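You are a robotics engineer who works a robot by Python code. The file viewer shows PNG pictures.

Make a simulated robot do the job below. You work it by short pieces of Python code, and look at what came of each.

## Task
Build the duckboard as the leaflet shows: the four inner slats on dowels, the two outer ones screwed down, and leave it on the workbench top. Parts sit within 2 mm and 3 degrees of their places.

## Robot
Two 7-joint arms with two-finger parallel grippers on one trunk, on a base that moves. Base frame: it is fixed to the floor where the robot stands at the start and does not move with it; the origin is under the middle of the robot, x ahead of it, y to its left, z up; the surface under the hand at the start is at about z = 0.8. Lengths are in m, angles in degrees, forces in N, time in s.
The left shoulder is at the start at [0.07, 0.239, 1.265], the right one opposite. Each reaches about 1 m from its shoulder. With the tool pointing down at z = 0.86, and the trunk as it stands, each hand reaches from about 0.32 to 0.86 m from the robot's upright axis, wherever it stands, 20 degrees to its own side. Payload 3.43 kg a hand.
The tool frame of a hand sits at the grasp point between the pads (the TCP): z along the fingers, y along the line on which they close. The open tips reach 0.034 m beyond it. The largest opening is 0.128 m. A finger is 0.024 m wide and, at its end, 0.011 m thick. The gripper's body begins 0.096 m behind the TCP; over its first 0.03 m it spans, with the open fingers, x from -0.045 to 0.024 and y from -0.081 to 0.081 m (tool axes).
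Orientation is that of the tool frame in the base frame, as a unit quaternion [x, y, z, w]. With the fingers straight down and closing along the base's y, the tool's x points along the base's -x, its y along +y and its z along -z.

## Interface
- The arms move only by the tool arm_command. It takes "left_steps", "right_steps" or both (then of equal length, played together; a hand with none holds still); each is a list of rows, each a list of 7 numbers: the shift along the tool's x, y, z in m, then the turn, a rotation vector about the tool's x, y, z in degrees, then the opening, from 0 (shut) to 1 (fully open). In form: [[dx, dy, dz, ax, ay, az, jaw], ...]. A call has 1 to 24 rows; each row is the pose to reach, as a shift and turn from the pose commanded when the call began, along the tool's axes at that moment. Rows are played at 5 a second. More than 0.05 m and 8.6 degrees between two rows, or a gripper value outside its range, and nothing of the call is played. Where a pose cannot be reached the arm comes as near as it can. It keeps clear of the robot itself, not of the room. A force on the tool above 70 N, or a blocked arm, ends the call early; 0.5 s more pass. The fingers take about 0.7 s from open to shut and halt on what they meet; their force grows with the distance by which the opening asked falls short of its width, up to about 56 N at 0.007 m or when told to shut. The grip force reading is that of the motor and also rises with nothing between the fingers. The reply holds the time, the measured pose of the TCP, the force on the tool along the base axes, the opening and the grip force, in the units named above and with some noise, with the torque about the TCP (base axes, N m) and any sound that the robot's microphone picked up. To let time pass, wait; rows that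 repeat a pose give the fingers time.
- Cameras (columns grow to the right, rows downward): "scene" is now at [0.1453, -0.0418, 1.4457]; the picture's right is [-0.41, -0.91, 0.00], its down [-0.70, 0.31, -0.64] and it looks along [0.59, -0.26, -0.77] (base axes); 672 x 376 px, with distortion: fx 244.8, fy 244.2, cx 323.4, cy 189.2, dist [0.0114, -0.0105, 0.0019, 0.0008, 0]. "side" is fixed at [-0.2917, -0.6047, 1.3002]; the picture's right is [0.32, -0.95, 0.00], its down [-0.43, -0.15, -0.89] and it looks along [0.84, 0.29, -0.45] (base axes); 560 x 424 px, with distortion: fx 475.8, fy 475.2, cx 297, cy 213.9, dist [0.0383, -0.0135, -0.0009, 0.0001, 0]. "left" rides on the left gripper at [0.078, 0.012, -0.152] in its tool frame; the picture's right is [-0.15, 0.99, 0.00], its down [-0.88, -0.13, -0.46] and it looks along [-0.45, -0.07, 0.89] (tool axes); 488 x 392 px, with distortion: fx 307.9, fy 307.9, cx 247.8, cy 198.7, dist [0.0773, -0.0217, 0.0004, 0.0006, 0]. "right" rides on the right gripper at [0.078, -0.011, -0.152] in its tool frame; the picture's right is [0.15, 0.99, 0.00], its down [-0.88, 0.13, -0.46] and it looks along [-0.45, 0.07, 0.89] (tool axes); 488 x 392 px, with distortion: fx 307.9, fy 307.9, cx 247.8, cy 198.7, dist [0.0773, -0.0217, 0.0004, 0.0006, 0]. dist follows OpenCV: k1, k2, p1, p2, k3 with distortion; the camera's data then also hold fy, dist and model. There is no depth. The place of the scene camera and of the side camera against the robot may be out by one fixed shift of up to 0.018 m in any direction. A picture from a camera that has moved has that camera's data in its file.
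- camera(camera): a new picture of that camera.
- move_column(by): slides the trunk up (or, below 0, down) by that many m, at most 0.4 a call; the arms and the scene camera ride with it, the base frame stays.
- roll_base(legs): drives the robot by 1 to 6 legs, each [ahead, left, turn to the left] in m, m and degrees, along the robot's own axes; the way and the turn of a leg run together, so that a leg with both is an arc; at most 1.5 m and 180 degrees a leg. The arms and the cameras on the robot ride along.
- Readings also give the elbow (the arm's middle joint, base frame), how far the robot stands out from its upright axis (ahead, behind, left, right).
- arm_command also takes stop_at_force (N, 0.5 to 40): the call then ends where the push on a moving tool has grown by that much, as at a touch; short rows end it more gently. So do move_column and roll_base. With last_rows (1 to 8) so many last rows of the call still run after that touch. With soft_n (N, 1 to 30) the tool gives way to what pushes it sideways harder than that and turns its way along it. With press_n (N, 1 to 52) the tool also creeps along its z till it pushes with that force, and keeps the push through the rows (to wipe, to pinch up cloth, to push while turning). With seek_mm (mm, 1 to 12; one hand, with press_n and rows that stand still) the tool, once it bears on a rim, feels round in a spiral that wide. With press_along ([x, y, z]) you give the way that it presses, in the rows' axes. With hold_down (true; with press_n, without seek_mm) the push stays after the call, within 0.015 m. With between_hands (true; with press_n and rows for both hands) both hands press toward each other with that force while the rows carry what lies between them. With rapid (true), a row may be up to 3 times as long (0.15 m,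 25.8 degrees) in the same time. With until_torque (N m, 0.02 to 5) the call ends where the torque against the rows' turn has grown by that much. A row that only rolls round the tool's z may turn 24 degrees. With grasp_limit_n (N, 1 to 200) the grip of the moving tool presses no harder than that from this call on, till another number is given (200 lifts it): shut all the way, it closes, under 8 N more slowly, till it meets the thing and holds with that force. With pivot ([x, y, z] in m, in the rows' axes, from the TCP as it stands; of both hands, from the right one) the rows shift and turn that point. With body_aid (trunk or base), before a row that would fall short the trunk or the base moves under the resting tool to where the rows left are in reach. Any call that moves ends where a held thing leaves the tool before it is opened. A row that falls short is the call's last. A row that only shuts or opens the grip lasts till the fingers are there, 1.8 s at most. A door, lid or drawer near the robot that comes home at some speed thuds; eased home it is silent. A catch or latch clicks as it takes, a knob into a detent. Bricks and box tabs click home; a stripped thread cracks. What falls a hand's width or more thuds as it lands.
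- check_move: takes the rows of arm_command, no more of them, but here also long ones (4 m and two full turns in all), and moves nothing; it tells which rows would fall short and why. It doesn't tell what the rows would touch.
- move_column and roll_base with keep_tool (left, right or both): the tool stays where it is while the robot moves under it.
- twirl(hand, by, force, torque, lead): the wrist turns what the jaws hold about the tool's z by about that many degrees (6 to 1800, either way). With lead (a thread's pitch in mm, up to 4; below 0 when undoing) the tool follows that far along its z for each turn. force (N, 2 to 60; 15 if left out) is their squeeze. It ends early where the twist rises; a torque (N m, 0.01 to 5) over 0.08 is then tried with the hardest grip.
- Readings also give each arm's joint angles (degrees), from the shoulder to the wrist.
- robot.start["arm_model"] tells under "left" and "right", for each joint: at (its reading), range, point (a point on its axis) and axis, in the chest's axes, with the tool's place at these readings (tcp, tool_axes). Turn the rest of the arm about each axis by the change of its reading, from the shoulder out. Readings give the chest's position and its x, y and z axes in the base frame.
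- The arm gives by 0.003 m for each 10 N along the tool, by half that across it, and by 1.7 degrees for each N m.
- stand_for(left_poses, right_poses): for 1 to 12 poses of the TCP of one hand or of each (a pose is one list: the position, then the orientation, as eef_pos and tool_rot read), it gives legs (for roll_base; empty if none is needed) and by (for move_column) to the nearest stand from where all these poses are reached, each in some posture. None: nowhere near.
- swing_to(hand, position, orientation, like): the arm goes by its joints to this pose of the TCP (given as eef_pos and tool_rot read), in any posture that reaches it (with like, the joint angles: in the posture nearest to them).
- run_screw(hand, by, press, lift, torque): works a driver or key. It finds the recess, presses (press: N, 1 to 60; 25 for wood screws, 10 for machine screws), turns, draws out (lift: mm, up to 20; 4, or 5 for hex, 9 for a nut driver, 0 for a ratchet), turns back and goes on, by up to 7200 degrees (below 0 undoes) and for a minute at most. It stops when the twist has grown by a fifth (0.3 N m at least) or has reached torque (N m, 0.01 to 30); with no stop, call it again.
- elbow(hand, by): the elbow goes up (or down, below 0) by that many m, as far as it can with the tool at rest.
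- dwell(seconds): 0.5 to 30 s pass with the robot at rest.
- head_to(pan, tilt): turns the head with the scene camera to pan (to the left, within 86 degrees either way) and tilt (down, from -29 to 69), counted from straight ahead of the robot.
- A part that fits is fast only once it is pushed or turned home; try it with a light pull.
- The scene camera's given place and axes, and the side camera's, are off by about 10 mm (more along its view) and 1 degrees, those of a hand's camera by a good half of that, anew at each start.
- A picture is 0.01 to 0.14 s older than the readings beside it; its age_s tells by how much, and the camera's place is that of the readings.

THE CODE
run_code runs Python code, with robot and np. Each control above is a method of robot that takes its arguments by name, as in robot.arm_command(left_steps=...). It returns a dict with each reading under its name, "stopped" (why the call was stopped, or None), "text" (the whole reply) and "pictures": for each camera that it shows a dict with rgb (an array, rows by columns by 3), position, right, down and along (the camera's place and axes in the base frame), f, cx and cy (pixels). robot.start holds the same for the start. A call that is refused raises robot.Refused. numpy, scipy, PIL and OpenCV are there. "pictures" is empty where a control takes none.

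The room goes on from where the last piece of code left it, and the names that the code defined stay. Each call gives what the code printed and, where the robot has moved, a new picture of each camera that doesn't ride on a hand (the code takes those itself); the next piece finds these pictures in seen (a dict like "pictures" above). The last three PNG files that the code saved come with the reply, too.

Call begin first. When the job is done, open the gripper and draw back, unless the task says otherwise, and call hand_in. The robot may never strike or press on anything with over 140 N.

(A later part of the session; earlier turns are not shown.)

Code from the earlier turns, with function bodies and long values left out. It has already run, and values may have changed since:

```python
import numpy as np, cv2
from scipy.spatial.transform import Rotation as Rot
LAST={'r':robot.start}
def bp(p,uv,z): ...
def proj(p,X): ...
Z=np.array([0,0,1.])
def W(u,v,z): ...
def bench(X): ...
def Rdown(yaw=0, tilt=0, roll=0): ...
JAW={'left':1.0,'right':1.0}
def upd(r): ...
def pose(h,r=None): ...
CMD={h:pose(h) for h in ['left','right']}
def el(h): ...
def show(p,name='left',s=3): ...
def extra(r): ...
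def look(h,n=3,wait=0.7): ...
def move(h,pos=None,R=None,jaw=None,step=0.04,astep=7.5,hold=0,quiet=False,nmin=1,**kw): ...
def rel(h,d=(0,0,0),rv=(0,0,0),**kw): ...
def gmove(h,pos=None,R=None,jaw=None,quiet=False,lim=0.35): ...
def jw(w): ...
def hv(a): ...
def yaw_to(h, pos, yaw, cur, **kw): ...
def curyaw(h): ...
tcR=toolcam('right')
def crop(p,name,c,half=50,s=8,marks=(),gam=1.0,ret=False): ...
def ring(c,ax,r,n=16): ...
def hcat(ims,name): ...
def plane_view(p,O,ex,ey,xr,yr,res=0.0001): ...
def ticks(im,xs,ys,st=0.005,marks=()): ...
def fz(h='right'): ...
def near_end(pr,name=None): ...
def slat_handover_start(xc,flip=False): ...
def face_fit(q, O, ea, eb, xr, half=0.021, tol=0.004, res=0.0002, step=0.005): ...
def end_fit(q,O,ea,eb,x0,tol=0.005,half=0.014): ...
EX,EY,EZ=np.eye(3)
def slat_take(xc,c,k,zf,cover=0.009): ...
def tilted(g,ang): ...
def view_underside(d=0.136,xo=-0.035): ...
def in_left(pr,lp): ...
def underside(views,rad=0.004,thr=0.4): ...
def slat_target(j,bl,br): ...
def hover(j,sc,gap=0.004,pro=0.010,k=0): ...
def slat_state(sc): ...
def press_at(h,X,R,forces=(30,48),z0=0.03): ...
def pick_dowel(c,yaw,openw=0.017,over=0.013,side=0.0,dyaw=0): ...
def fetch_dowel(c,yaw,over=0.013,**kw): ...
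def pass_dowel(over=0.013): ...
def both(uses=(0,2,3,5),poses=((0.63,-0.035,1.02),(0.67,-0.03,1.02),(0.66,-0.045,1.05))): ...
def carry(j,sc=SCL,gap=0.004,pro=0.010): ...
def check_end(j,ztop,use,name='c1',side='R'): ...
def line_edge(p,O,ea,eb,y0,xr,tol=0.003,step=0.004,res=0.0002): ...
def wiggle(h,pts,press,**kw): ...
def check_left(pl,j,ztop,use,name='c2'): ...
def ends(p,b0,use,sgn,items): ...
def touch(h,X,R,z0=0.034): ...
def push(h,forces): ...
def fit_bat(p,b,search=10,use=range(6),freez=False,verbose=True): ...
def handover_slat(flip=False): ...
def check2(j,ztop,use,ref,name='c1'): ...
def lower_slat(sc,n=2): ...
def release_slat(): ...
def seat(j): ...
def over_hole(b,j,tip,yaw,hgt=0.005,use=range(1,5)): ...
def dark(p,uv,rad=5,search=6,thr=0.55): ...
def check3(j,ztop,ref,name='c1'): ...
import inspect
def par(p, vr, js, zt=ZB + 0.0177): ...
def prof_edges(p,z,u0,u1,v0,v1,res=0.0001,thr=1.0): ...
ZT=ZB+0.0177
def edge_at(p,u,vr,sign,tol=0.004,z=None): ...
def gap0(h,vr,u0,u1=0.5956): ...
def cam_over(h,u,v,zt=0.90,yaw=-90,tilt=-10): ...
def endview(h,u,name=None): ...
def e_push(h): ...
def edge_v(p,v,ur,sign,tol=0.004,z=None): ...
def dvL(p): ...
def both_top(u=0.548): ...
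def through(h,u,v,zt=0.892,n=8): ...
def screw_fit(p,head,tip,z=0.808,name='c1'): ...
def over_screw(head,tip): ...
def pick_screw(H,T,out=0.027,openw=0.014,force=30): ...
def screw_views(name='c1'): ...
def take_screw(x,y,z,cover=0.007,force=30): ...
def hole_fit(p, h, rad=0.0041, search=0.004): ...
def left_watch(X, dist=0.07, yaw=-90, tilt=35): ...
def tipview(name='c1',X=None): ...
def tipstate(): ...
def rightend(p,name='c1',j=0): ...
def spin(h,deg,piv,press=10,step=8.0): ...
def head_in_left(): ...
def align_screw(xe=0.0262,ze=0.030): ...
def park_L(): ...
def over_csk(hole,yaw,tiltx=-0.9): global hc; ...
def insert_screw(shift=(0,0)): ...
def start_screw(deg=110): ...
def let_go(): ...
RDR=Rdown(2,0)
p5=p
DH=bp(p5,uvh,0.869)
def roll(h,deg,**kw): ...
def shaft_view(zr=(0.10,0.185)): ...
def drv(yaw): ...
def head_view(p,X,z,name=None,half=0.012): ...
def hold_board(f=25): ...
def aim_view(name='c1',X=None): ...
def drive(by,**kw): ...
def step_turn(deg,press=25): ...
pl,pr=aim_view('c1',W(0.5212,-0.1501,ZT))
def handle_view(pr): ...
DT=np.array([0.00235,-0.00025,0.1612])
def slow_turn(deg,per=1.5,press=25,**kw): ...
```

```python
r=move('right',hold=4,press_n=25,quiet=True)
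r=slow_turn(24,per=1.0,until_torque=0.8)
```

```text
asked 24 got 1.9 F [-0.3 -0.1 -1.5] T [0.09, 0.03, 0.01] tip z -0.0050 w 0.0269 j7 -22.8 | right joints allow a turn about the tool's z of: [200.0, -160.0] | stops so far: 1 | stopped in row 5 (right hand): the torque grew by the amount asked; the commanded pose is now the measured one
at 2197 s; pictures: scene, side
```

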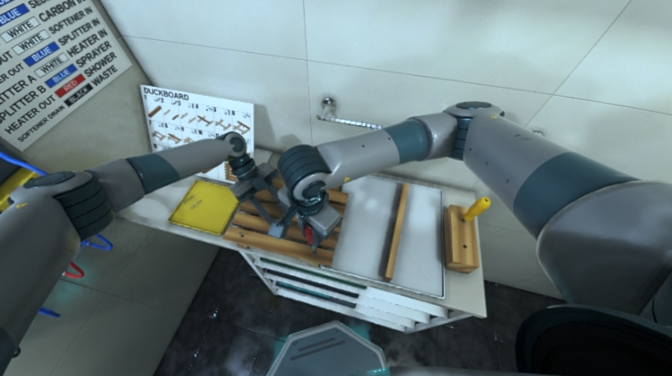

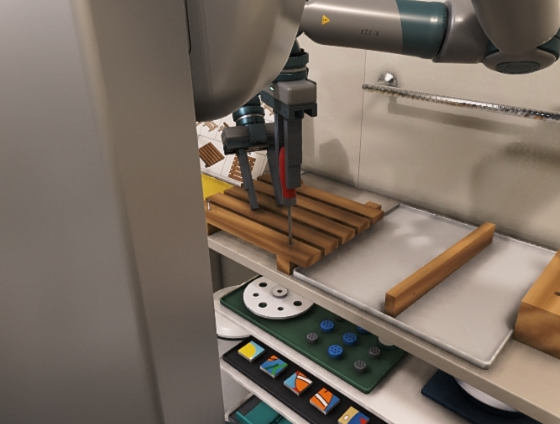

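```python
CMD['right']=pose('right'); r=rel('right',(0,0,0.012),step=0.002,stop_at_force=10); r=rel('right',(0,0,0.04),step=0.015,quiet=True)
CMD['left']=pose('left'); rel('left',(0,0,0.02),step=0.005)
gmove('right',W(0.63,-0.22,1.08),Rdown(0,0))
RL2=Rdown(-110,45); gmove('left',W(0.5215,-0.15,ZT)-hv(-110)*0.035+Z*0.012-RL2.apply([0.012,0,0.034]),RL2,jaw=jw(0.05))
pl=look('left',6); X=W(0.5215,-0.1503,ZT); crop(pl,'c1',proj(pl,X),40,10,list(proj(pl,ring(X,Z,0.006))),gam=0.8); show(pl,'c2',2)
```

```text
t=2197.3 right uvz=[ 0.5214 -0.1502  1.0065] F=[-0.1  0.3 -2. ] T=[0.03 0.03 0.01] w=0.0269 g=55.6 stop=stopped in row 1 (right hand): the force on the tool changed by as much as was asked; the commanded pose now lies on the row's line, as far along as the tool got
  SHORT 0.011 0.7 [65.4, 16.9, -96.4, 66.6, 108.7, -74.7, -105.2] left joints allow a turn about the tool's z of: [60.0, -300.0] | stops so far: 1
t=2199.7 left uvz=[ 0.607  -0.0008  0.8936] F=[-0.6  0.4 -0.5] T=[-0.02 -0.02  0.01] w=0.0460 g=0.0 stop=None
t=2201.9 right uvz=[ 0.6287 -0.2219  1.0792] F=[-0.2  0.  -1.1] T=[-0.02  0.01  0.02] w=0.0269 g=56.2 stop=None
  elbow [ 0.7392 -0.5357  1.307 ] [73.5, 42.7, -84.6, 129.6, -103.4, 93.2, -64.0]
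t=2204.0 left uvz=[ 0.5382 -0.103   0.8936] F=[-0.4  0.7  0.4] T=[ 0.04 -0.01 -0.02] w=0.0502 g=0.0 stop=None
  elbow [0.3303 0.2292 1.1869] [59.2, 21.2, -96.0, 84.1, 109.7, -63.4, -90.4]
at 2205 s; pictures: scene, side, c1.png, c2.png
```

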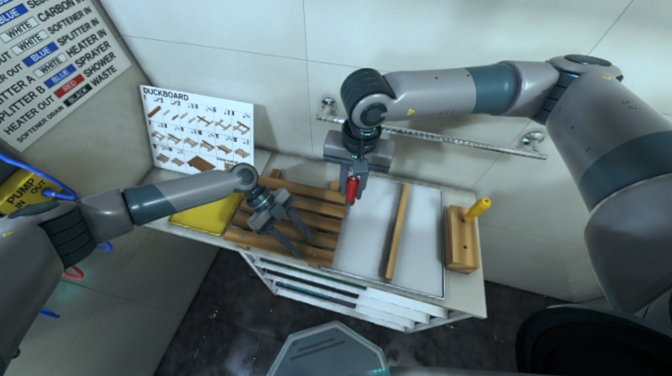

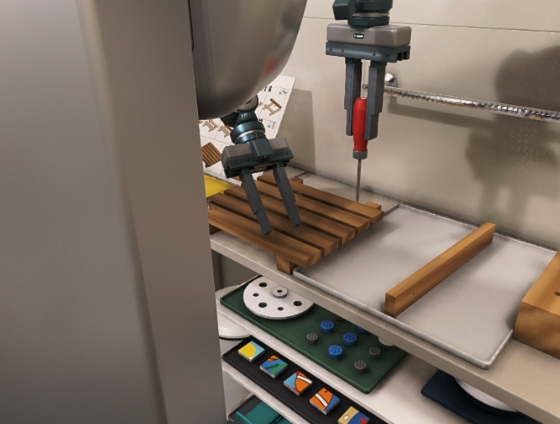

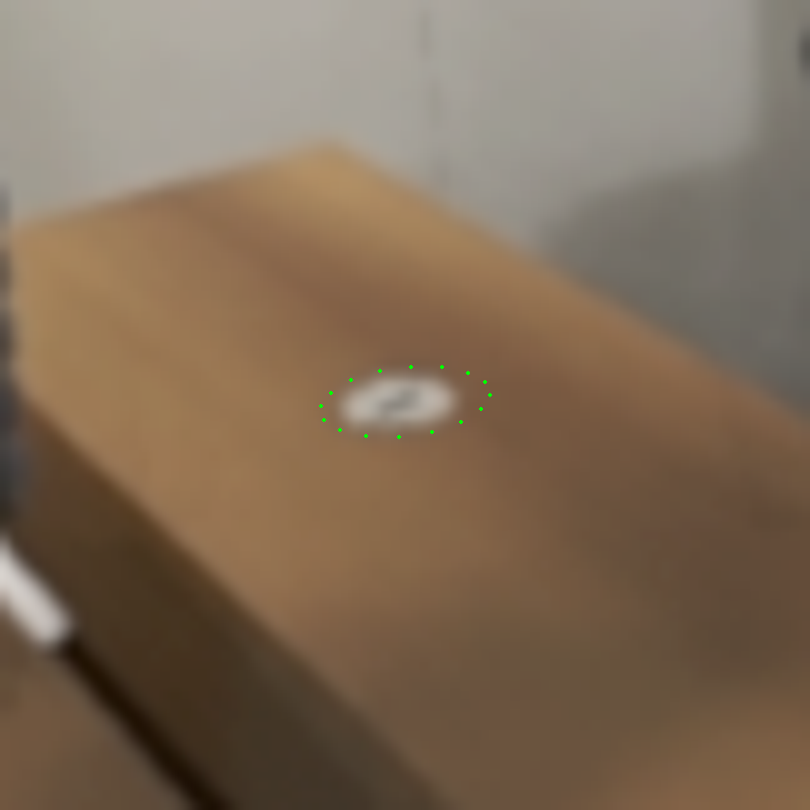

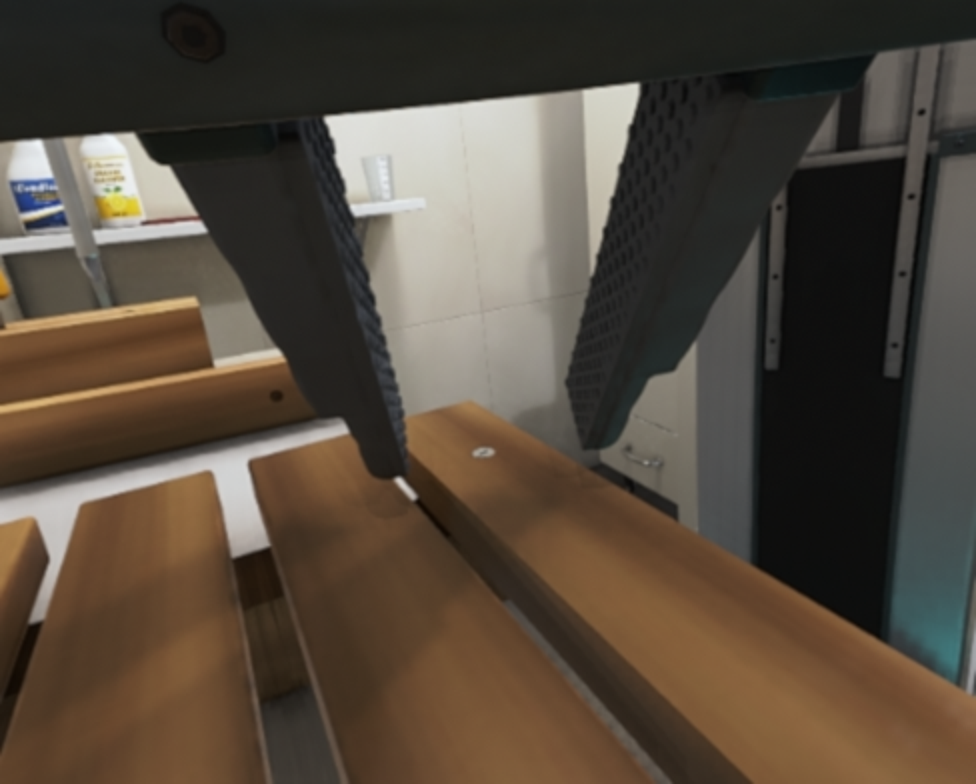

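```python
def measure_tip():
    global DT
    SV=[]
    for k_ in range(4):
        SV.append(shaft_view((0.12,0.175)))
        if k_<3: roll('right',[90,90,-270][k_])
    roll('right',90); el('right'); print([s[3].round(2) for s in SV])
    hcat([ticks(*s[:3]) for s in SV],'c1'); return SV
gmove('left',W(0.58,-0.05,0.93),Rdown(-100,42),quiet=True,jaw=jw(0.11))
gmove('left',W(0.62,-0.03,0.93),Rdown(-90,40),quiet=True)
gmove('right',W(0.63,-0.12,1.085),Rdown(0,0),quiet=True)
SV=measure_tip()
```

```text
elbow [ 0.7507 -0.434   1.3331] [80.8, 29.2, -90.3, 116.1, -99.2, 89.3, -63.4]
[array([1.  , 0.02, 0.  ]), array([ 0.03, -1.  , -0.  ]), array([-1.  , -0.03,  0.  ]), array([-0.03,  1.  , -0.  ])]
at 2220 s; pictures: scene, side, c1.png
```

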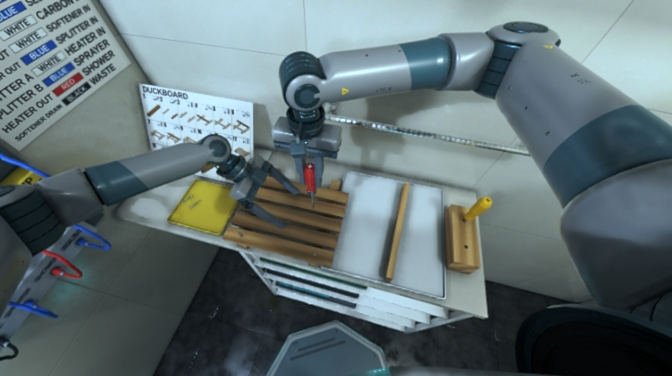

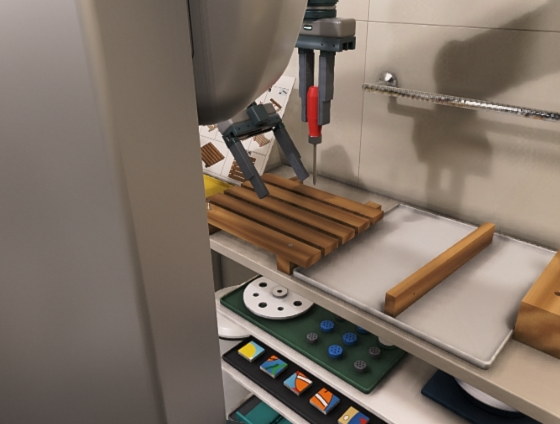

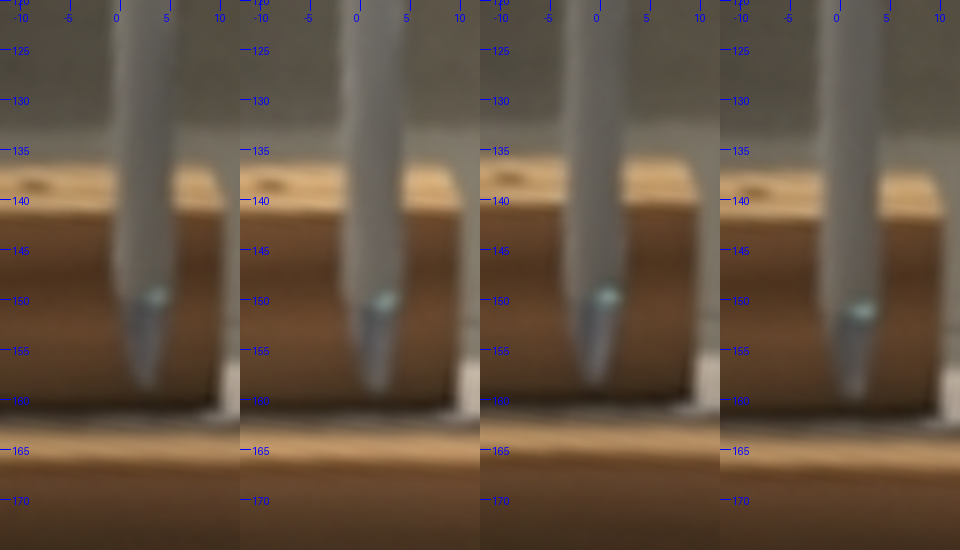

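```python
DT=np.array([0.0015,-0.00015,0.1595])
def drv(yaw): return Rdown(yaw,0)*Rot.from_rotvec([0,-0.3,0],degrees=True)
gmove('left',W(0.63,0.06,0.93),Rdown(-95,38),quiet=True,jaw=jw(0.044))
RL=Rdown(-105,38); FT=W(0.655,0.083,ZT)
gmove('left',FT+Z*0.02-RL.apply([0.012,0,0.034]),RL,jaw=jw(0.044))
pl=look('left',4); show(pl,'c2',2)
SH=W(0.521,0.0795,0.872); R=drv(0)
gmove('right',W(0.55,-0.05,1.09),R,quiet=True)
gmove('right',W(0.533,0.02,1.08),R)
```

```text
t=2222.5 left uvz=[0.6575 0.0939 0.9045] F=[ 0.2 -0.1 -0.8] T=[0.   0.   0.01] w=0.0504 g=0.0 stop=None
  elbow [0.3774 0.2069 1.2243] [65.0, 15.1, -89.2, 43.6, 114.0, -81.4, -114.3]
t=2225.4 right uvz=[0.5334 0.0161 1.0805] F=[ 0.  -1.1 -0.2] T=[ 0.   -0.02  0.02] w=0.0266 g=55.9 stop=None
  elbow [ 0.7024 -0.2758  1.3239] [79.6, 7.0, -90.7, 103.8, -101.3, 90.5, -53.3]
at 2225 s; pictures: scene, side, c2.png
```

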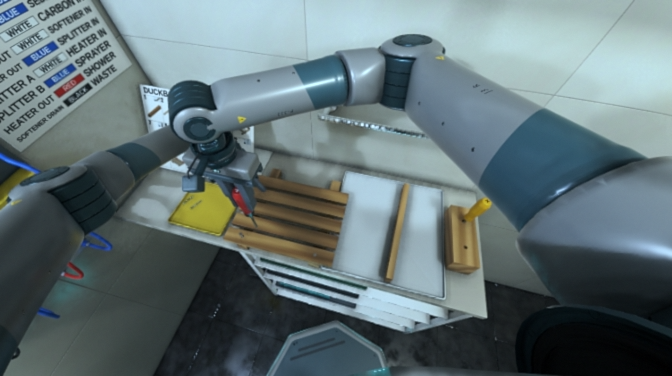

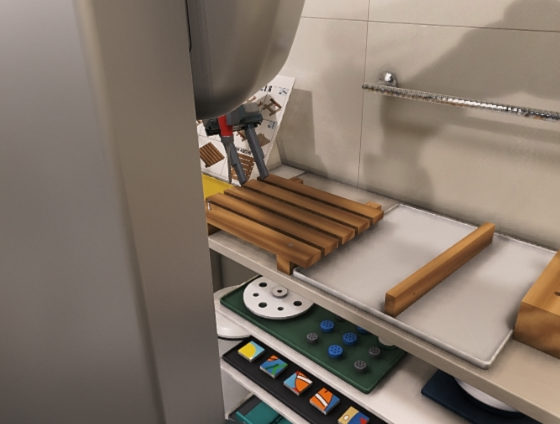

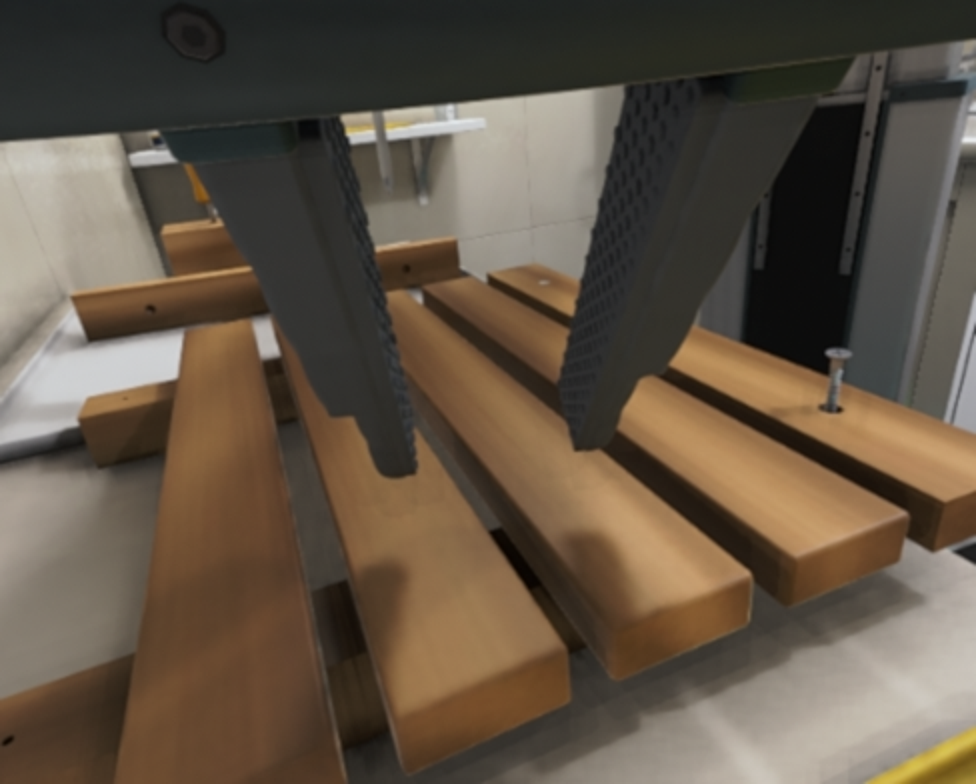

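```python
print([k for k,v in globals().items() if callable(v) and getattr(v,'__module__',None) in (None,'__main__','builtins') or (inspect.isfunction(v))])
print(robot.start['arm_model']['left'])
```

```text
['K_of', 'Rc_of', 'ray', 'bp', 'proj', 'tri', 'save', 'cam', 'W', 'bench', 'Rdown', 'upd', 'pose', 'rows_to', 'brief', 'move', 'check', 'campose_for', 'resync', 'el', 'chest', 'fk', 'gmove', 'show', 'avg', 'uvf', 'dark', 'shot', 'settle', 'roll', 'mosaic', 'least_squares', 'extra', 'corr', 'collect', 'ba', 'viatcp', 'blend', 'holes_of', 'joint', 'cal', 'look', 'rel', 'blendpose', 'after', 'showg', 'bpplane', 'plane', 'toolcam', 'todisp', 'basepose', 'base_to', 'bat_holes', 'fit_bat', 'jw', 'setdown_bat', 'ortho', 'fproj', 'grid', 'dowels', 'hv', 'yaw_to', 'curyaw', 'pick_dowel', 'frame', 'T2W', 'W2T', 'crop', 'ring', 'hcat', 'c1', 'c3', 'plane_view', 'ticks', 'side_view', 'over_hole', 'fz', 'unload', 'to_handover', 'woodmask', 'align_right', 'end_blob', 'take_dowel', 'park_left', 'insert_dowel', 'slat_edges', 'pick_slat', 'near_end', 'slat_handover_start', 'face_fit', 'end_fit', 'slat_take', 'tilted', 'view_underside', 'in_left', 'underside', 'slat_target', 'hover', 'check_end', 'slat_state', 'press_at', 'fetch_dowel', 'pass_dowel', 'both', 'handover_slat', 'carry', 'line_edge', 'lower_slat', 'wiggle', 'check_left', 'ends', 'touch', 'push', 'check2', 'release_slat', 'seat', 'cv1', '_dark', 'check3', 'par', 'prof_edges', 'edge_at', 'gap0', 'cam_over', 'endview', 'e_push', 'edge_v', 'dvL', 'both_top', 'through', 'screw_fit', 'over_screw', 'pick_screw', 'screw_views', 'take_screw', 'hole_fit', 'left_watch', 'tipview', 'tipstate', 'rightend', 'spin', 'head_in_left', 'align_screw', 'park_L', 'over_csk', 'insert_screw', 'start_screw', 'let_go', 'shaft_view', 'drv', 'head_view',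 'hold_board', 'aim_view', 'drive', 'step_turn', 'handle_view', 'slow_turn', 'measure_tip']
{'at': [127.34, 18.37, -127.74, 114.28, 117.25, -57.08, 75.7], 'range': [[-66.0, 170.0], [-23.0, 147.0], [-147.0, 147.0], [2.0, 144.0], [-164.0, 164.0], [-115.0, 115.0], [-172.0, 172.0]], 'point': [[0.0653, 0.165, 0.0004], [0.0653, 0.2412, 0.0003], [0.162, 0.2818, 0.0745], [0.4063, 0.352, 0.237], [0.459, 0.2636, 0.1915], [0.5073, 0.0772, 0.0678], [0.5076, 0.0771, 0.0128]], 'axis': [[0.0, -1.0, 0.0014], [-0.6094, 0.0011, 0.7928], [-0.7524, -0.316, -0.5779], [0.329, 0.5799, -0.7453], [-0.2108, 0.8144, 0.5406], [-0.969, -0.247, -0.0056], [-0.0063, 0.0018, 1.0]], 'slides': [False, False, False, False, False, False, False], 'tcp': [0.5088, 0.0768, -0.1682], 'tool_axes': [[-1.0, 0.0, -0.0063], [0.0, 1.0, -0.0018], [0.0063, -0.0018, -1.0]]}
at 2225 s; pictures: none, as the robot has not moved
```

```python
def chain(h,r=None):
    r=LAST['r'] if r is None else r; M=robot.start['arm_model'][h]; P=np.array(M['point']+[M['tcp']]); A=np.array(M['axis']); q=np.array(r[h+'_joint angles'])-np.array(M['at'])
    for i in range(7):
        Q=Rot.from_rotvec(A[i]*q[i],degrees=True); P[i+1:]=P[i]+Q.apply(P[i+1:]-P[i]); A[i+1:]=Q.apply(A[i+1:]) if i<6 else A[i+1:]
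    C=np.array(r['chest axes']); return np.array([bench(np.array(r['chest position'])+p@C) for p in P])
def clear_axis(u,v):
    P=chain('left'); S=np.vstack([P[i]+np.linspace(0,1,30)[:,None]*(P[i+1]-P[i]) for i in range(2,7)]); S=S[S[:,2]>1.05]; d=np.hypot(S[:,0]-u,S[:,1]-v); k=d.argmin(); print('nearest',d[k].round(3),S[k].round(3)); return d[k]
print(chain('left').round(3)); print(chain('right').round(3)); clear_axis(0.521,0.08)
RL=Rdown(-92,50); FT=W(0.655,0.083,ZT)
gmove('left',FT+Z*0.02-RL.apply([0.012,0,0.034]),RL); print(chain('left').round(3)); clear_axis(0.521,0.08)
pl=look('left',4); show(pl,'c2',2)
```

```text
[[ 0.127 -0.118  1.399]
 [ 0.089 -0.052  1.399]
 [ 0.17   0.032  1.347]
 [ 0.382  0.207  1.221]
 [ 0.48   0.237  1.176]
 [ 0.693  0.235  1.093]
 [ 0.685  0.202  1.05 ]
 [ 0.657  0.094  0.907]]
[[ 0.29  -0.401  1.4  ]
 [ 0.328 -0.467  1.4  ]
 [ 0.444 -0.418  1.377]
 [ 0.703 -0.274  1.322]
 [ 0.665 -0.168  1.317]
 [ 0.528  0.015  1.319]
 [ 0.528  0.015  1.264]
 [ 0.53   0.017  1.083]]
nearest 0.157 [0.524 0.237 1.158]
t=2227.2 left uvz=[0.6555 0.1007 0.9007] F=[-1.1  0.8 -0.7] T=[ 0.01 -0.02  0.  ] w=0.0445 g=0.1 stop=None
  elbow [0.3548 0.2152 1.1977] [61.2, 18.0, -84.9, 40.2, 124.8, -80.5, -112.7]
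[[ 0.126 -0.119  1.395]
 [ 0.088 -0.053  1.395]
 [ 0.161  0.035  1.336]
 [ 0.356  0.218  1.196]
 [ 0.448  0.258  1.146]
 [ 0.657  0.28   1.055]
 [ 0.656  0.238  1.02 ]
 [ 0.652  0.099  0.903]]
nearest 0.185 [0.505 0.264 1.121]
at 2228 s; pictures: scene, side, c2.png
```

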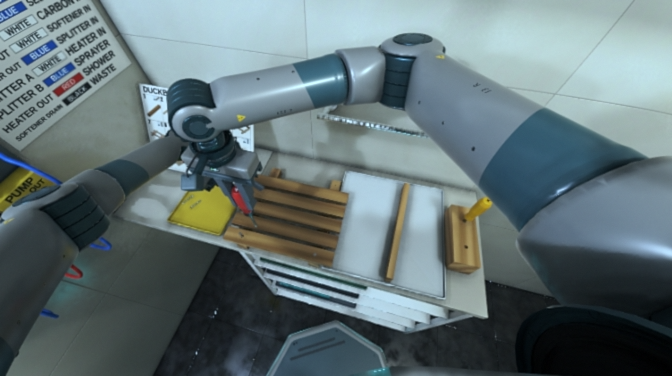

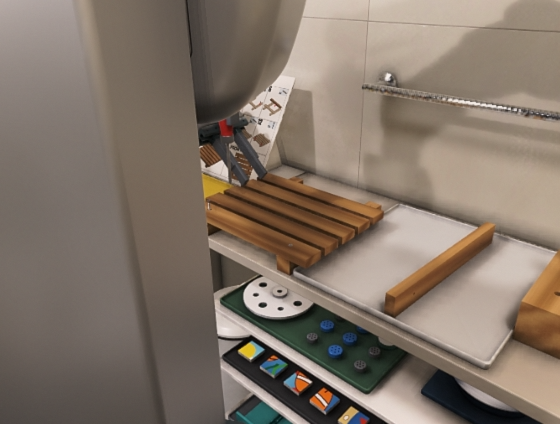

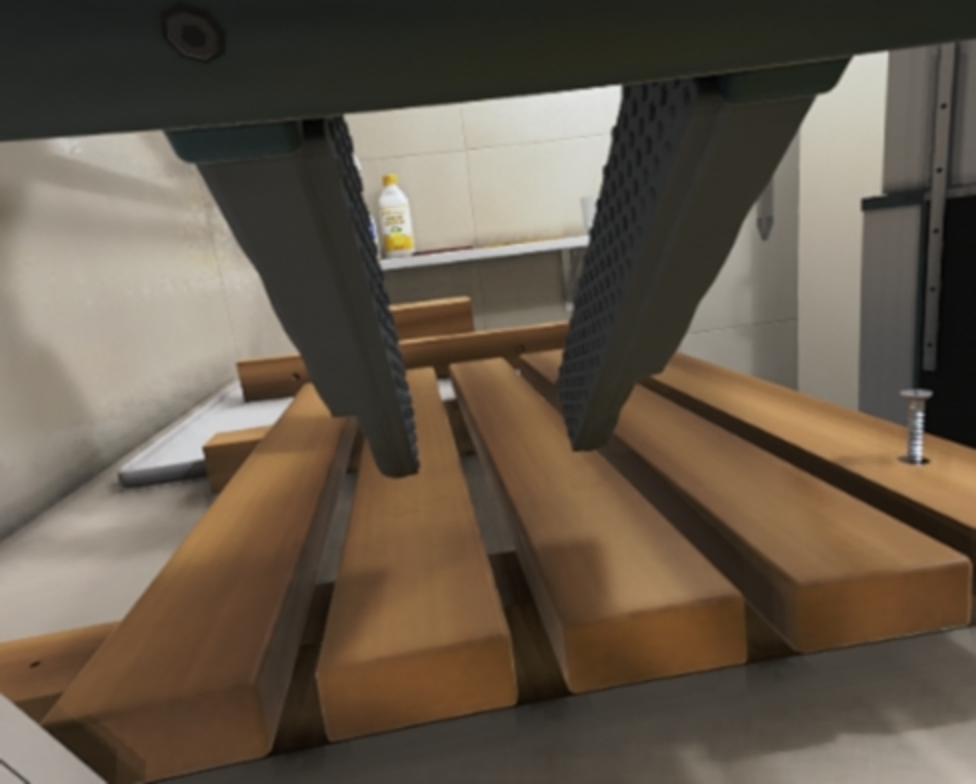

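```python
hold_board(22)
gmove('right',SH+Z*0.035+W(0.012,0,0)-R.apply(DT),R,quiet=True)
gmove('right',SH+Z*0.015+W(0.012,0,0)-R.apply(DT),R)
pr=look('right',6); head_view(pr,SH,0.872,'c1')
```

```text
t=2231.1 left uvz=[0.6568 0.1007 0.881 ] F=[0.  0.3 0.2] T=[-0.01 -0.01  0.  ] w=0.0445 g=0.0 stop=stopped in row 13 (left hand): the force on the tool changed by as much as was asked; the commanded pose now lies on the row's line, as far along as the tool got
t=2233.4 left uvz=[0.657  0.1007 0.8799] F=[-0.6  0.1 22.2] T=[-0.3   0.26  0.04] w=0.0445 g=0.1 stop=None
left joints allow a turn about the tool's z of: [50.0, -300.0] | stops so far: 1
t=2236.0 right uvz=[0.5343 0.0779 1.0485] F=[ 0.2 -0.1 -0.8] T=[ 0.01 -0.01 -0.04] w=0.0266 g=56.4 stop=None
  elbow [ 0.6708 -0.2328  1.3046] [77.7, -0.1, -92.2, 89.8, -103.1, 87.6, -59.6]
at 2237 s; pictures: scene, side, c1.png
```

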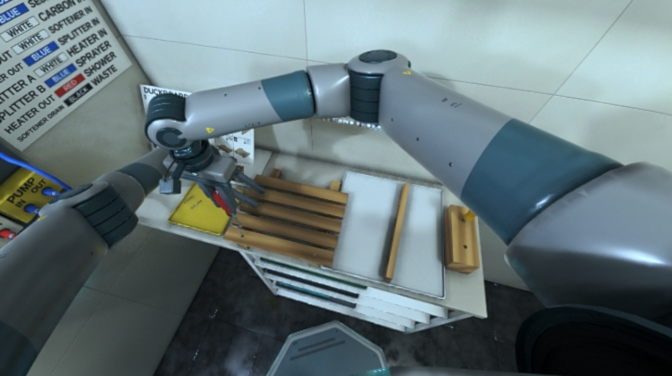

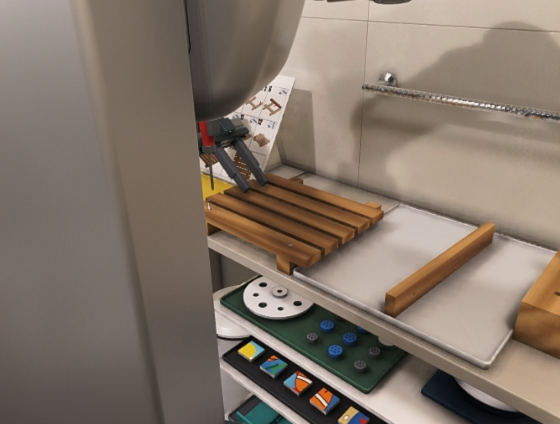

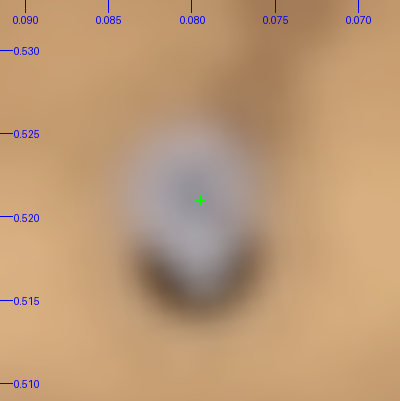

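```python
SH=W(0.5215,0.0799,0.872)
move('right',SH+Z*0.015-R.apply(DT),R,step=0.006,quiet=True); move('right',SH+Z*0.006-R.apply(DT),R,step=0.004,quiet=True)
pl,pr=aim_view()
```

```text
picture right is [-0.75  0.66  0.  ]
tip [0.5208 0.0782 0.8773] over slat 0.0273 L [ 0.3  0.3 20.3] R (array([-0.4,  0. , -1.9]), array([ 0.04, -0.01,  0.  ]))
at 2240 s; pictures: scene, side, c1.png
```

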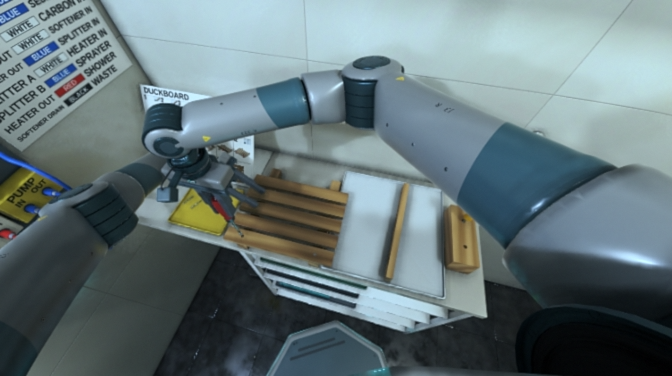

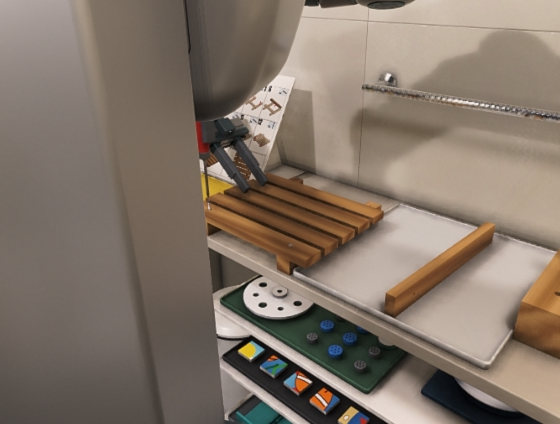

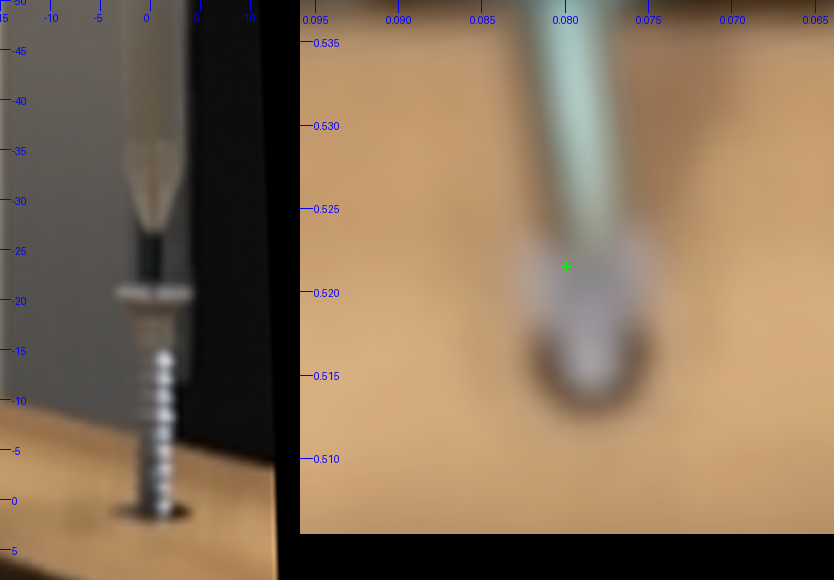

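```python
tot=0
for i in range(2):
    r=drive(1000); tot+=r['turned']
    if r['stopped'] or not r['text'].rstrip().split('\n')[-1].startswith('turned'): print(r['text'][-400:]); break
print(tot); pl,pr=aim_view('c1')
```

```text
60 s ['turned: 998.0'] None tip [0.5216 0.08   0.8649] over slat 0.0149 lean 0.2 w 0.0266 L [-1.1, 0.7, 22.1]
  elbow [ 0.6554 -0.2295  1.262 ] [71.2, -1.2, -88.3, 89.1, -109.2, 91.7, 67.4]
52 s ['turned: 998.0'] None tip [0.5224 0.0801 0.8588] over slat 0.0088 lean 0.4 w 0.0266 L [-0.8, 0.6, 21.6]
  elbow [ 0.6566 -0.2305  1.2731] [73.0, -1.4, -91.3, 88.4, -107.2, 89.0, 47.3]
1996.0
picture right is [-0.74  0.67  0.  ]
tip [0.5222 0.0801 0.8588] over slat 0.0088 L [ 0.1 -0.7 22.6] R (array([-0.6,  0.5,  4.2]), array([ 0.16, -0.01,  0.  ]))
at 2352 s; pictures: scene, side, c1.png
```

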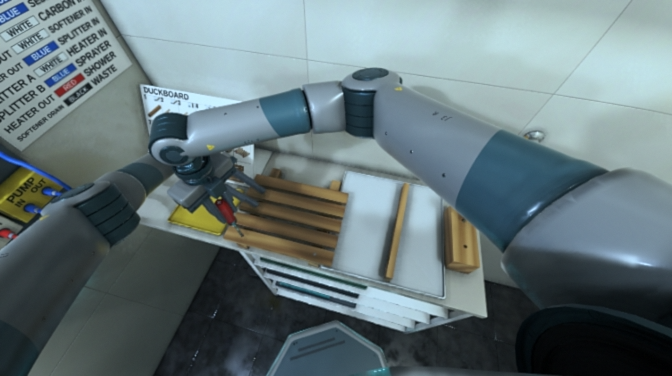

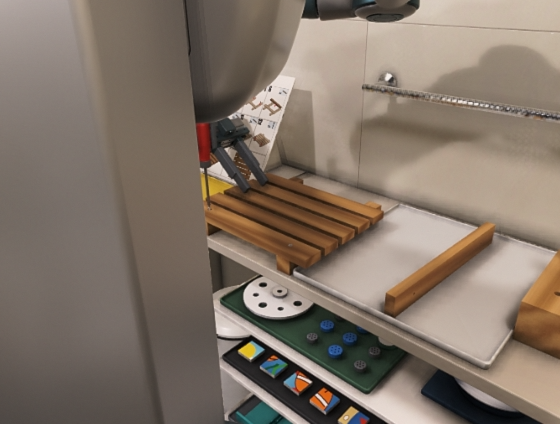

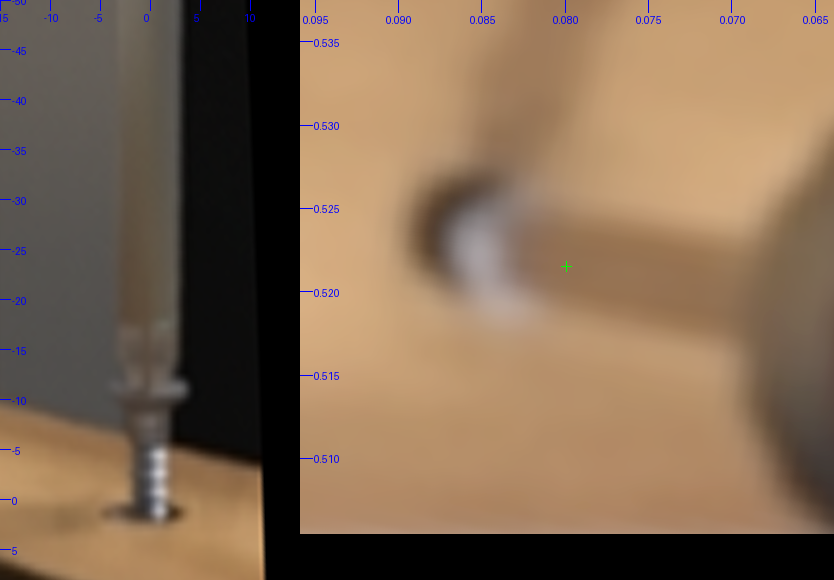

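```python
for i in range(2):
    r=drive(1000); tot+=r['turned']
    if r['stopped'] or not r['text'].rstrip().split('\n')[-1].startswith('turned'): print(r['text'][-400:]); break
print(tot); pl,pr=aim_view('c1')
j7=r['right_joint angles'][6]; print(j7)
if j7>-20: r=slow_turn(-min(180,j7+70),per=8,press=12)
move('right',hold=4,press_n=25,quiet=True)
for T_ in (0.4,0.55,0.7,0.85,1.0):
    r=slow_turn(24,per=1.0,until_torque=T_); print('   limit',T_,'stopped' if r['stopped'] else 'ran on')
    if not r['stopped']: break
    move('right',hold=4,press_n=25,quiet=True)
```

```text
46 s ['turned: 897.0'] None tip [0.5203 0.0798 0.8561] over slat 0.0061 lean 0.3 w 0.0265 L [0.5, 0.3, 20.7]
  elbow [ 0.6633 -0.2312  1.2782] [74.4, -1.3, -93.5, 88.6, -106.0, 86.7, 27.9]
50 s ['turned: 997.0'] None tip [0.5222 0.0792 0.8503] over slat 0.0003 lean 0.2 w 0.0266 L [0.2, -0.6, 22.1]
  elbow [ 0.6564 -0.233   1.2626] [71.6, -1.3, -90.6, 88.1, -108.6, 89.3, 56.5]
3890.0
picture right is [-0.75  0.67  0.  ]
tip [0.5222 0.0795 0.8503] over slat 0.0003 L [ 0.6  0.1 22.6] R (array([-0. ,  1.2,  5.9]), array([0.2 , 0.02, 0.04]))
56.5
asked -126 got -126.7 F [-0.4  0.  10.5] T [0.09, 0.1, 0.03] tip z 0.0003 w 0.0265 j7 -67.1 | right joints allow a turn about the tool's z of: [260.0, -100.0] | stops so far: 1
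asked 24 got 7.5 F [ 0.5 -0.2  1.5] T [-0.06, 0.01, -0.03] tip z -0.0001 w 0.0265 j7 -60.1 | right joints allow a turn about the tool's z of: [250.0, -110.0] | stops so far: 1 | stopped in row 11 (right hand): the torque grew by the amount asked; the commanded pose is now the measured one
   limit 0.4 stopped
asked 24 got 22.9 F [ 0.1 -1.2 24. ] T [-0.19, 0.02, 0.49] tip z 0.0005 w 0.0266 j7 -37.3 | right joints allow a turn about the tool's z of: [230.0, -130.0] | stops so far: 1
   limit 0.55 ran on
at 2464 s; pictures: scene, side, c1.png
```

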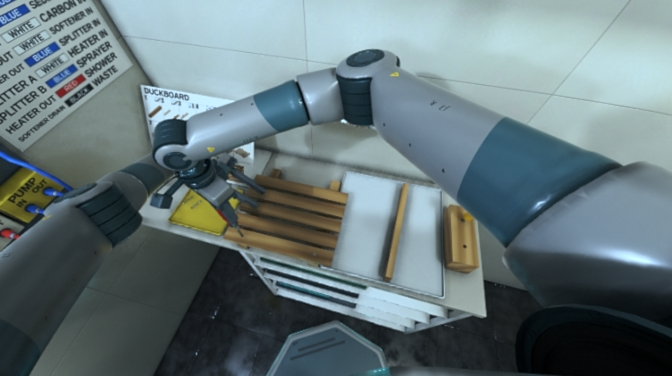

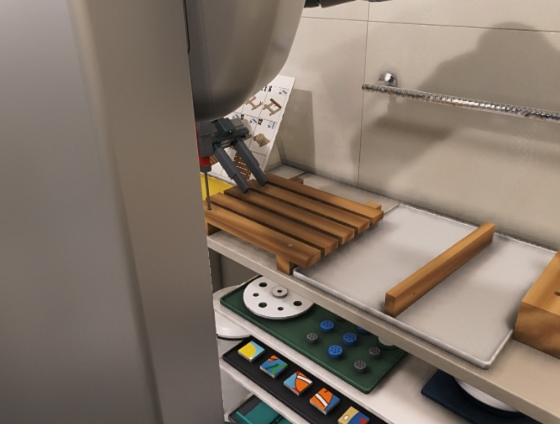

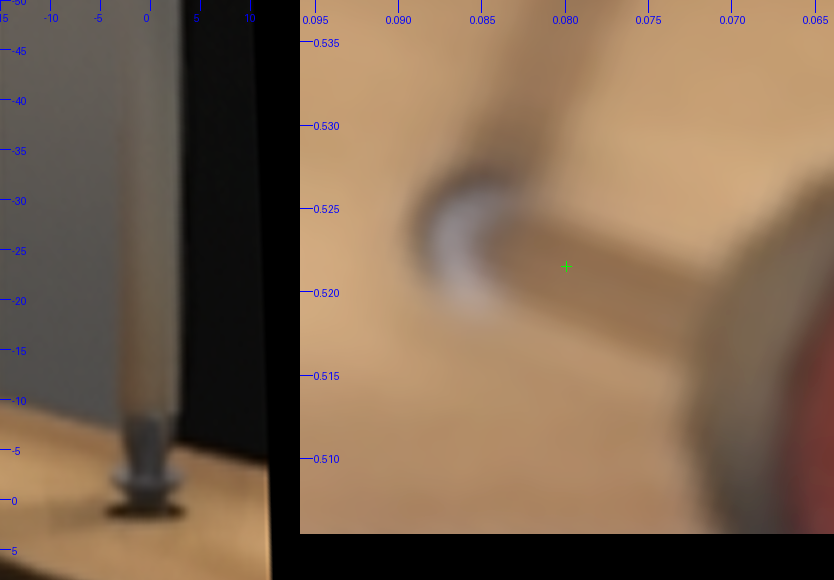

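```python
r=drive(480); pl,pr=aim_view('c1',W(0.5215,0.0799,ZT))
def finish(limit=0.85,maxdeg=330):
    done=0
    while done<maxdeg:
        j7=LAST['r']['right_joint angles'][6]
        if j7>45: slow_turn(-min(170,j7+85),per=8,press=12); move('right',hold=4,press_n=25,quiet=True)
        T0=max(0,LAST['r']['right_wrist_torque'][2]); r=slow_turn(36,per=1.5,until_torque=float(max(0.15,limit-T0))); done+=36
        if r['stopped'] or r['right_wrist_torque'][2]>limit-0.03: return True
    return False
move('right',hold=4,press_n=25,quiet=True); print(finish())
```

```text
27 s ['turned: 477.0'] None tip [0.523  0.0785 0.8471] over slat -0.0029 lean 0.4 w 0.0266 L [0.2, 0.8, 21.8]
  elbow [ 0.6435 -0.2376  1.2262] [65.6, -1.3, -83.6, 88.1, -114.9, 95.1, 130.5]
picture right is [-0.75  0.66  0.  ]
tip [0.523  0.0785 0.8471] over slat -0.0029 L [ 1.5 -0.9 22.2] R (array([0.4, 0.6, 6.7]), array([0.14, 0.02, 0.01]))
asked -170 got -169.7 F [-1.2  0.8 10.1] T [0.23, 0.09, -0.03] tip z -0.0031 w 0.0266 j7 -33.8 | right joints allow a turn about the tool's z of: [220.0, -130.0] | stops so far: 1
asked 36 got 34.8 F [-1.  -0.1 23. ] T [0.03, 0.13, 0.54] tip z -0.0020 w 0.0266 j7 -0.1 | right joints allow a turn about the tool's z of: [190.0, -170.0] | stops so far: 1
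asked 36 got 36.0 F [-0.6  0.  24.9] T [0.02, -0.01, 0.56] tip z -0.0022 w 0.0266 j7 34.9 | right joints allow a turn about the tool's z of: [150.0, -210.0] | stops so far: 1
asked 36 got 36.3 F [ 1.2  0.1 22.4] T [0.0, -0.03, 0.51] tip z -0.0035 w 0.0266 j7 69.6 | right joints allow a turn about the tool's z of: [120.0, -240.0] | stops so far: 1
asked -155 got -153.2 F [-0.8  0.7 12.9] T [0.06, 0.07, -0.03] tip z -0.0017 w 0.0266 j7 -80.0 | right joints allow a turn about the tool's z of: [270.0, -90.0] | stops so far: 1
asked 36 got 34.2 F [-0.3 -0.1 23.8] T [-0.04, 0.07, 0.54] tip z -0.0024 w 0.0266 j7 -46.2 | right joints allow a turn about the tool's z of: [240.0, -120.0] | stops so far: 1
asked 36 got 36.4 F [-0.5  1.3 23.7] T [-0.02, 0.13, 0.53] tip z -0.0033 w 0.0266 j7 -11.3 | right joints allow a turn about the tool's z of: [200.0, -160.0] | stops so far: 1
asked 36 got 35.8 F [-1.1  0.2 25.5] T [0.01, 0.0, 0.55] tip z -0.0027 w 0.0266 j7 24.7 | right joints allow a turn about the tool's z of: [160.0, -200.0] | stops so far: 1
asked 36 got 35.1 F [ 0.  -0.2 24.5] T [-0.11, 0.04, 0.89] tip z -0.0033 w 0.0266 j7 58.7 | right joints allow a turn about the tool's z of: [130.0, -230.0] | stops so far: 1
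True
at 2544 s; pictures: scene, side, c1.png
```

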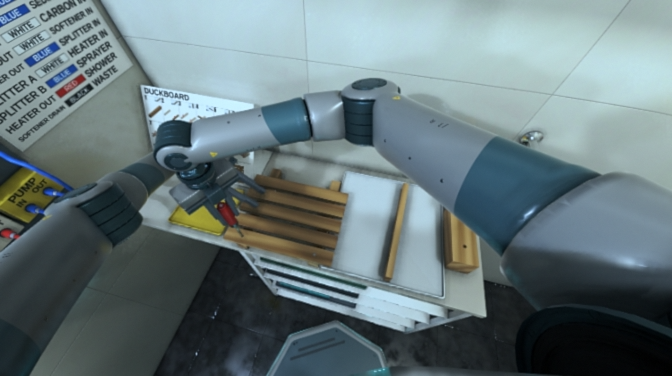

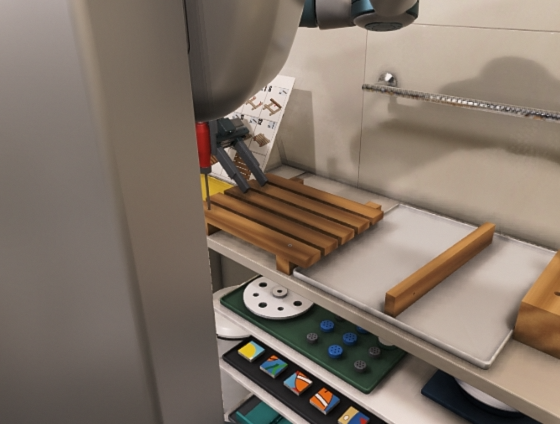

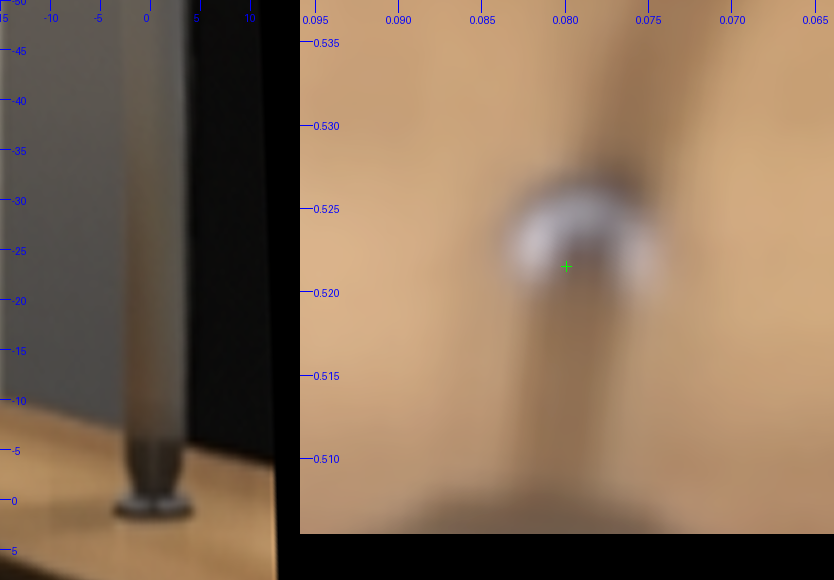

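```python
for i in range(4):
    r=slow_turn(5,per=0.7)
    if r['right_wrist_torque'][2]>1.0 or r['right_width']>0.0270 or r['right_wrist_torque'][2]<0.6: break
```

```text
asked 5 got 5.5 F [ 0.2 -0.5 24.9] T [-0.12, -0.05, 0.8] tip z -0.0033 w 0.0266 j7 64.2 | right joints allow a turn about the tool's z of: [120.0, -240.0] | stops so far: 1
asked 5 got 5.1 F [ 0.3  0.3 23.1] T [0.07, -0.03, 0.8] tip z -0.0030 w 0.0266 j7 68.5 | right joints allow a turn about the tool's z of: [120.0, -240.0] | stops so far: 1
asked 5 got 4.8 F [ 0.7 -0.3 22.6] T [0.05, -0.05, 0.79] tip z -0.0031 w 0.0266 j7 73.7 | right joints allow a turn about the tool's z of: [110.0, -250.0] | stops so far: 1
asked 5 got 5.2 F [ 0.  -0.7 28.1] T [-0.27, 0.08, 1.26] tip z -0.0033 w 0.027 j7 78.3 | right joints allow a turn about the tool's z of: [110.0, -250.0] | stops so far: 1
at 2552 s; pictures: scene, side
```

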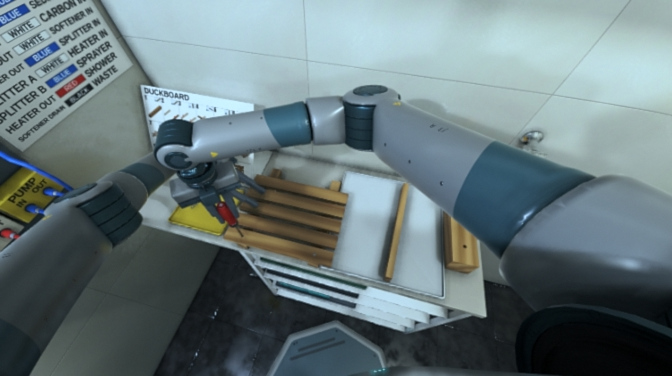

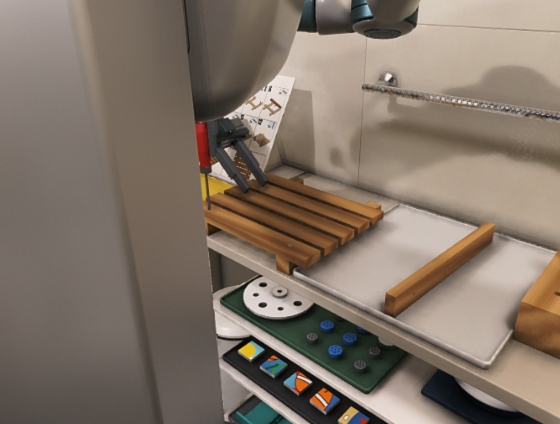

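```python
def unseat():
    slow_turn(-8,per=2,press=5); CMD['right']=pose('right'); rel('right',(0,0,0.014),step=0.002,quiet=True); print(fz('right')); CMD['right']=pose('right'); rel('right',(0,0,0.04),step=0.015,quiet=True)
    CMD['left']=pose('left'); rel('left',(0,0,0.03),step=0.005,quiet=True); CMD['left']=pose('left')
unseat()
pl=look('left',6); X=W(0.5215,0.0799,ZT); crop(pl,'c1',proj(pl,X),40,10,list(proj(pl,ring(X,Z,0.006))),gam=0.8)
yaw_to('right',W(0.58,-0.10,1.085),0,curyaw('right'))
gmove('right',W(0.69,-0.38,1.08),Rdown(0,0),quiet=True); gmove('right',W(0.67,-0.50,1.075),RDR,quiet=True)
gmove('right',DH+Z*0.03+W(0.012,0,0)-RDR.apply(DT),RDR)
pr=look('right',4); uvh=dark(pr,proj(pr,DH),5,6); DH2=bp(pr,uvh,0.869); print(bench(DH2)); crop(pr,'c2',uvh,40,8,[uvh,proj(tcR,DT)])
```

```text
asked -8 got -6.2 F [1.5 1.4 5.8] T [0.25, -0.09, -0.05] tip z -0.0049 w 0.027 j7 72.9 | right joints allow a turn about the tool's z of: [120.0, -240.0] | stops so far: 1
(array([ 0.5, -0.7, -1.2]), array([-0.03, -0.01,  0.03]))
  SHORT 0.0092 1.1 [60.1, 17.5, -81.6, 39.5, 121.7, -81.6, -112.5] left joints allow a turn about the tool's z of: [60.0, -290.0] | stops so far: 1
t=2566.2 right uvz=[ 0.5801 -0.0984  1.0848] F=[ 1.  -0.5 -1.2] T=[-0.02 -0.03  0.02] w=0.0267 g=55.8 stop=None
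  elbow [ 0.7456 -0.3939  1.3508] [83.6, 23.6, -95.1, 119.2, -99.1, 86.2, -54.1]
t=2571.7 right uvz=[ 0.6621 -0.565   1.0569] F=[-0.2 -0.4 -0.3] T=[0.02 0.   0.  ] w=0.0267 g=55.6 stop=None
  elbow [ 0.5155 -0.8552  1.3998] [76.4, 97.7, -98.6, 135.7, -104.9, 73.4, -112.1]
[ 0.6475 -0.5649  0.869 ]
at 2572 s; pictures: scene, side, c1.png, c2.png
```

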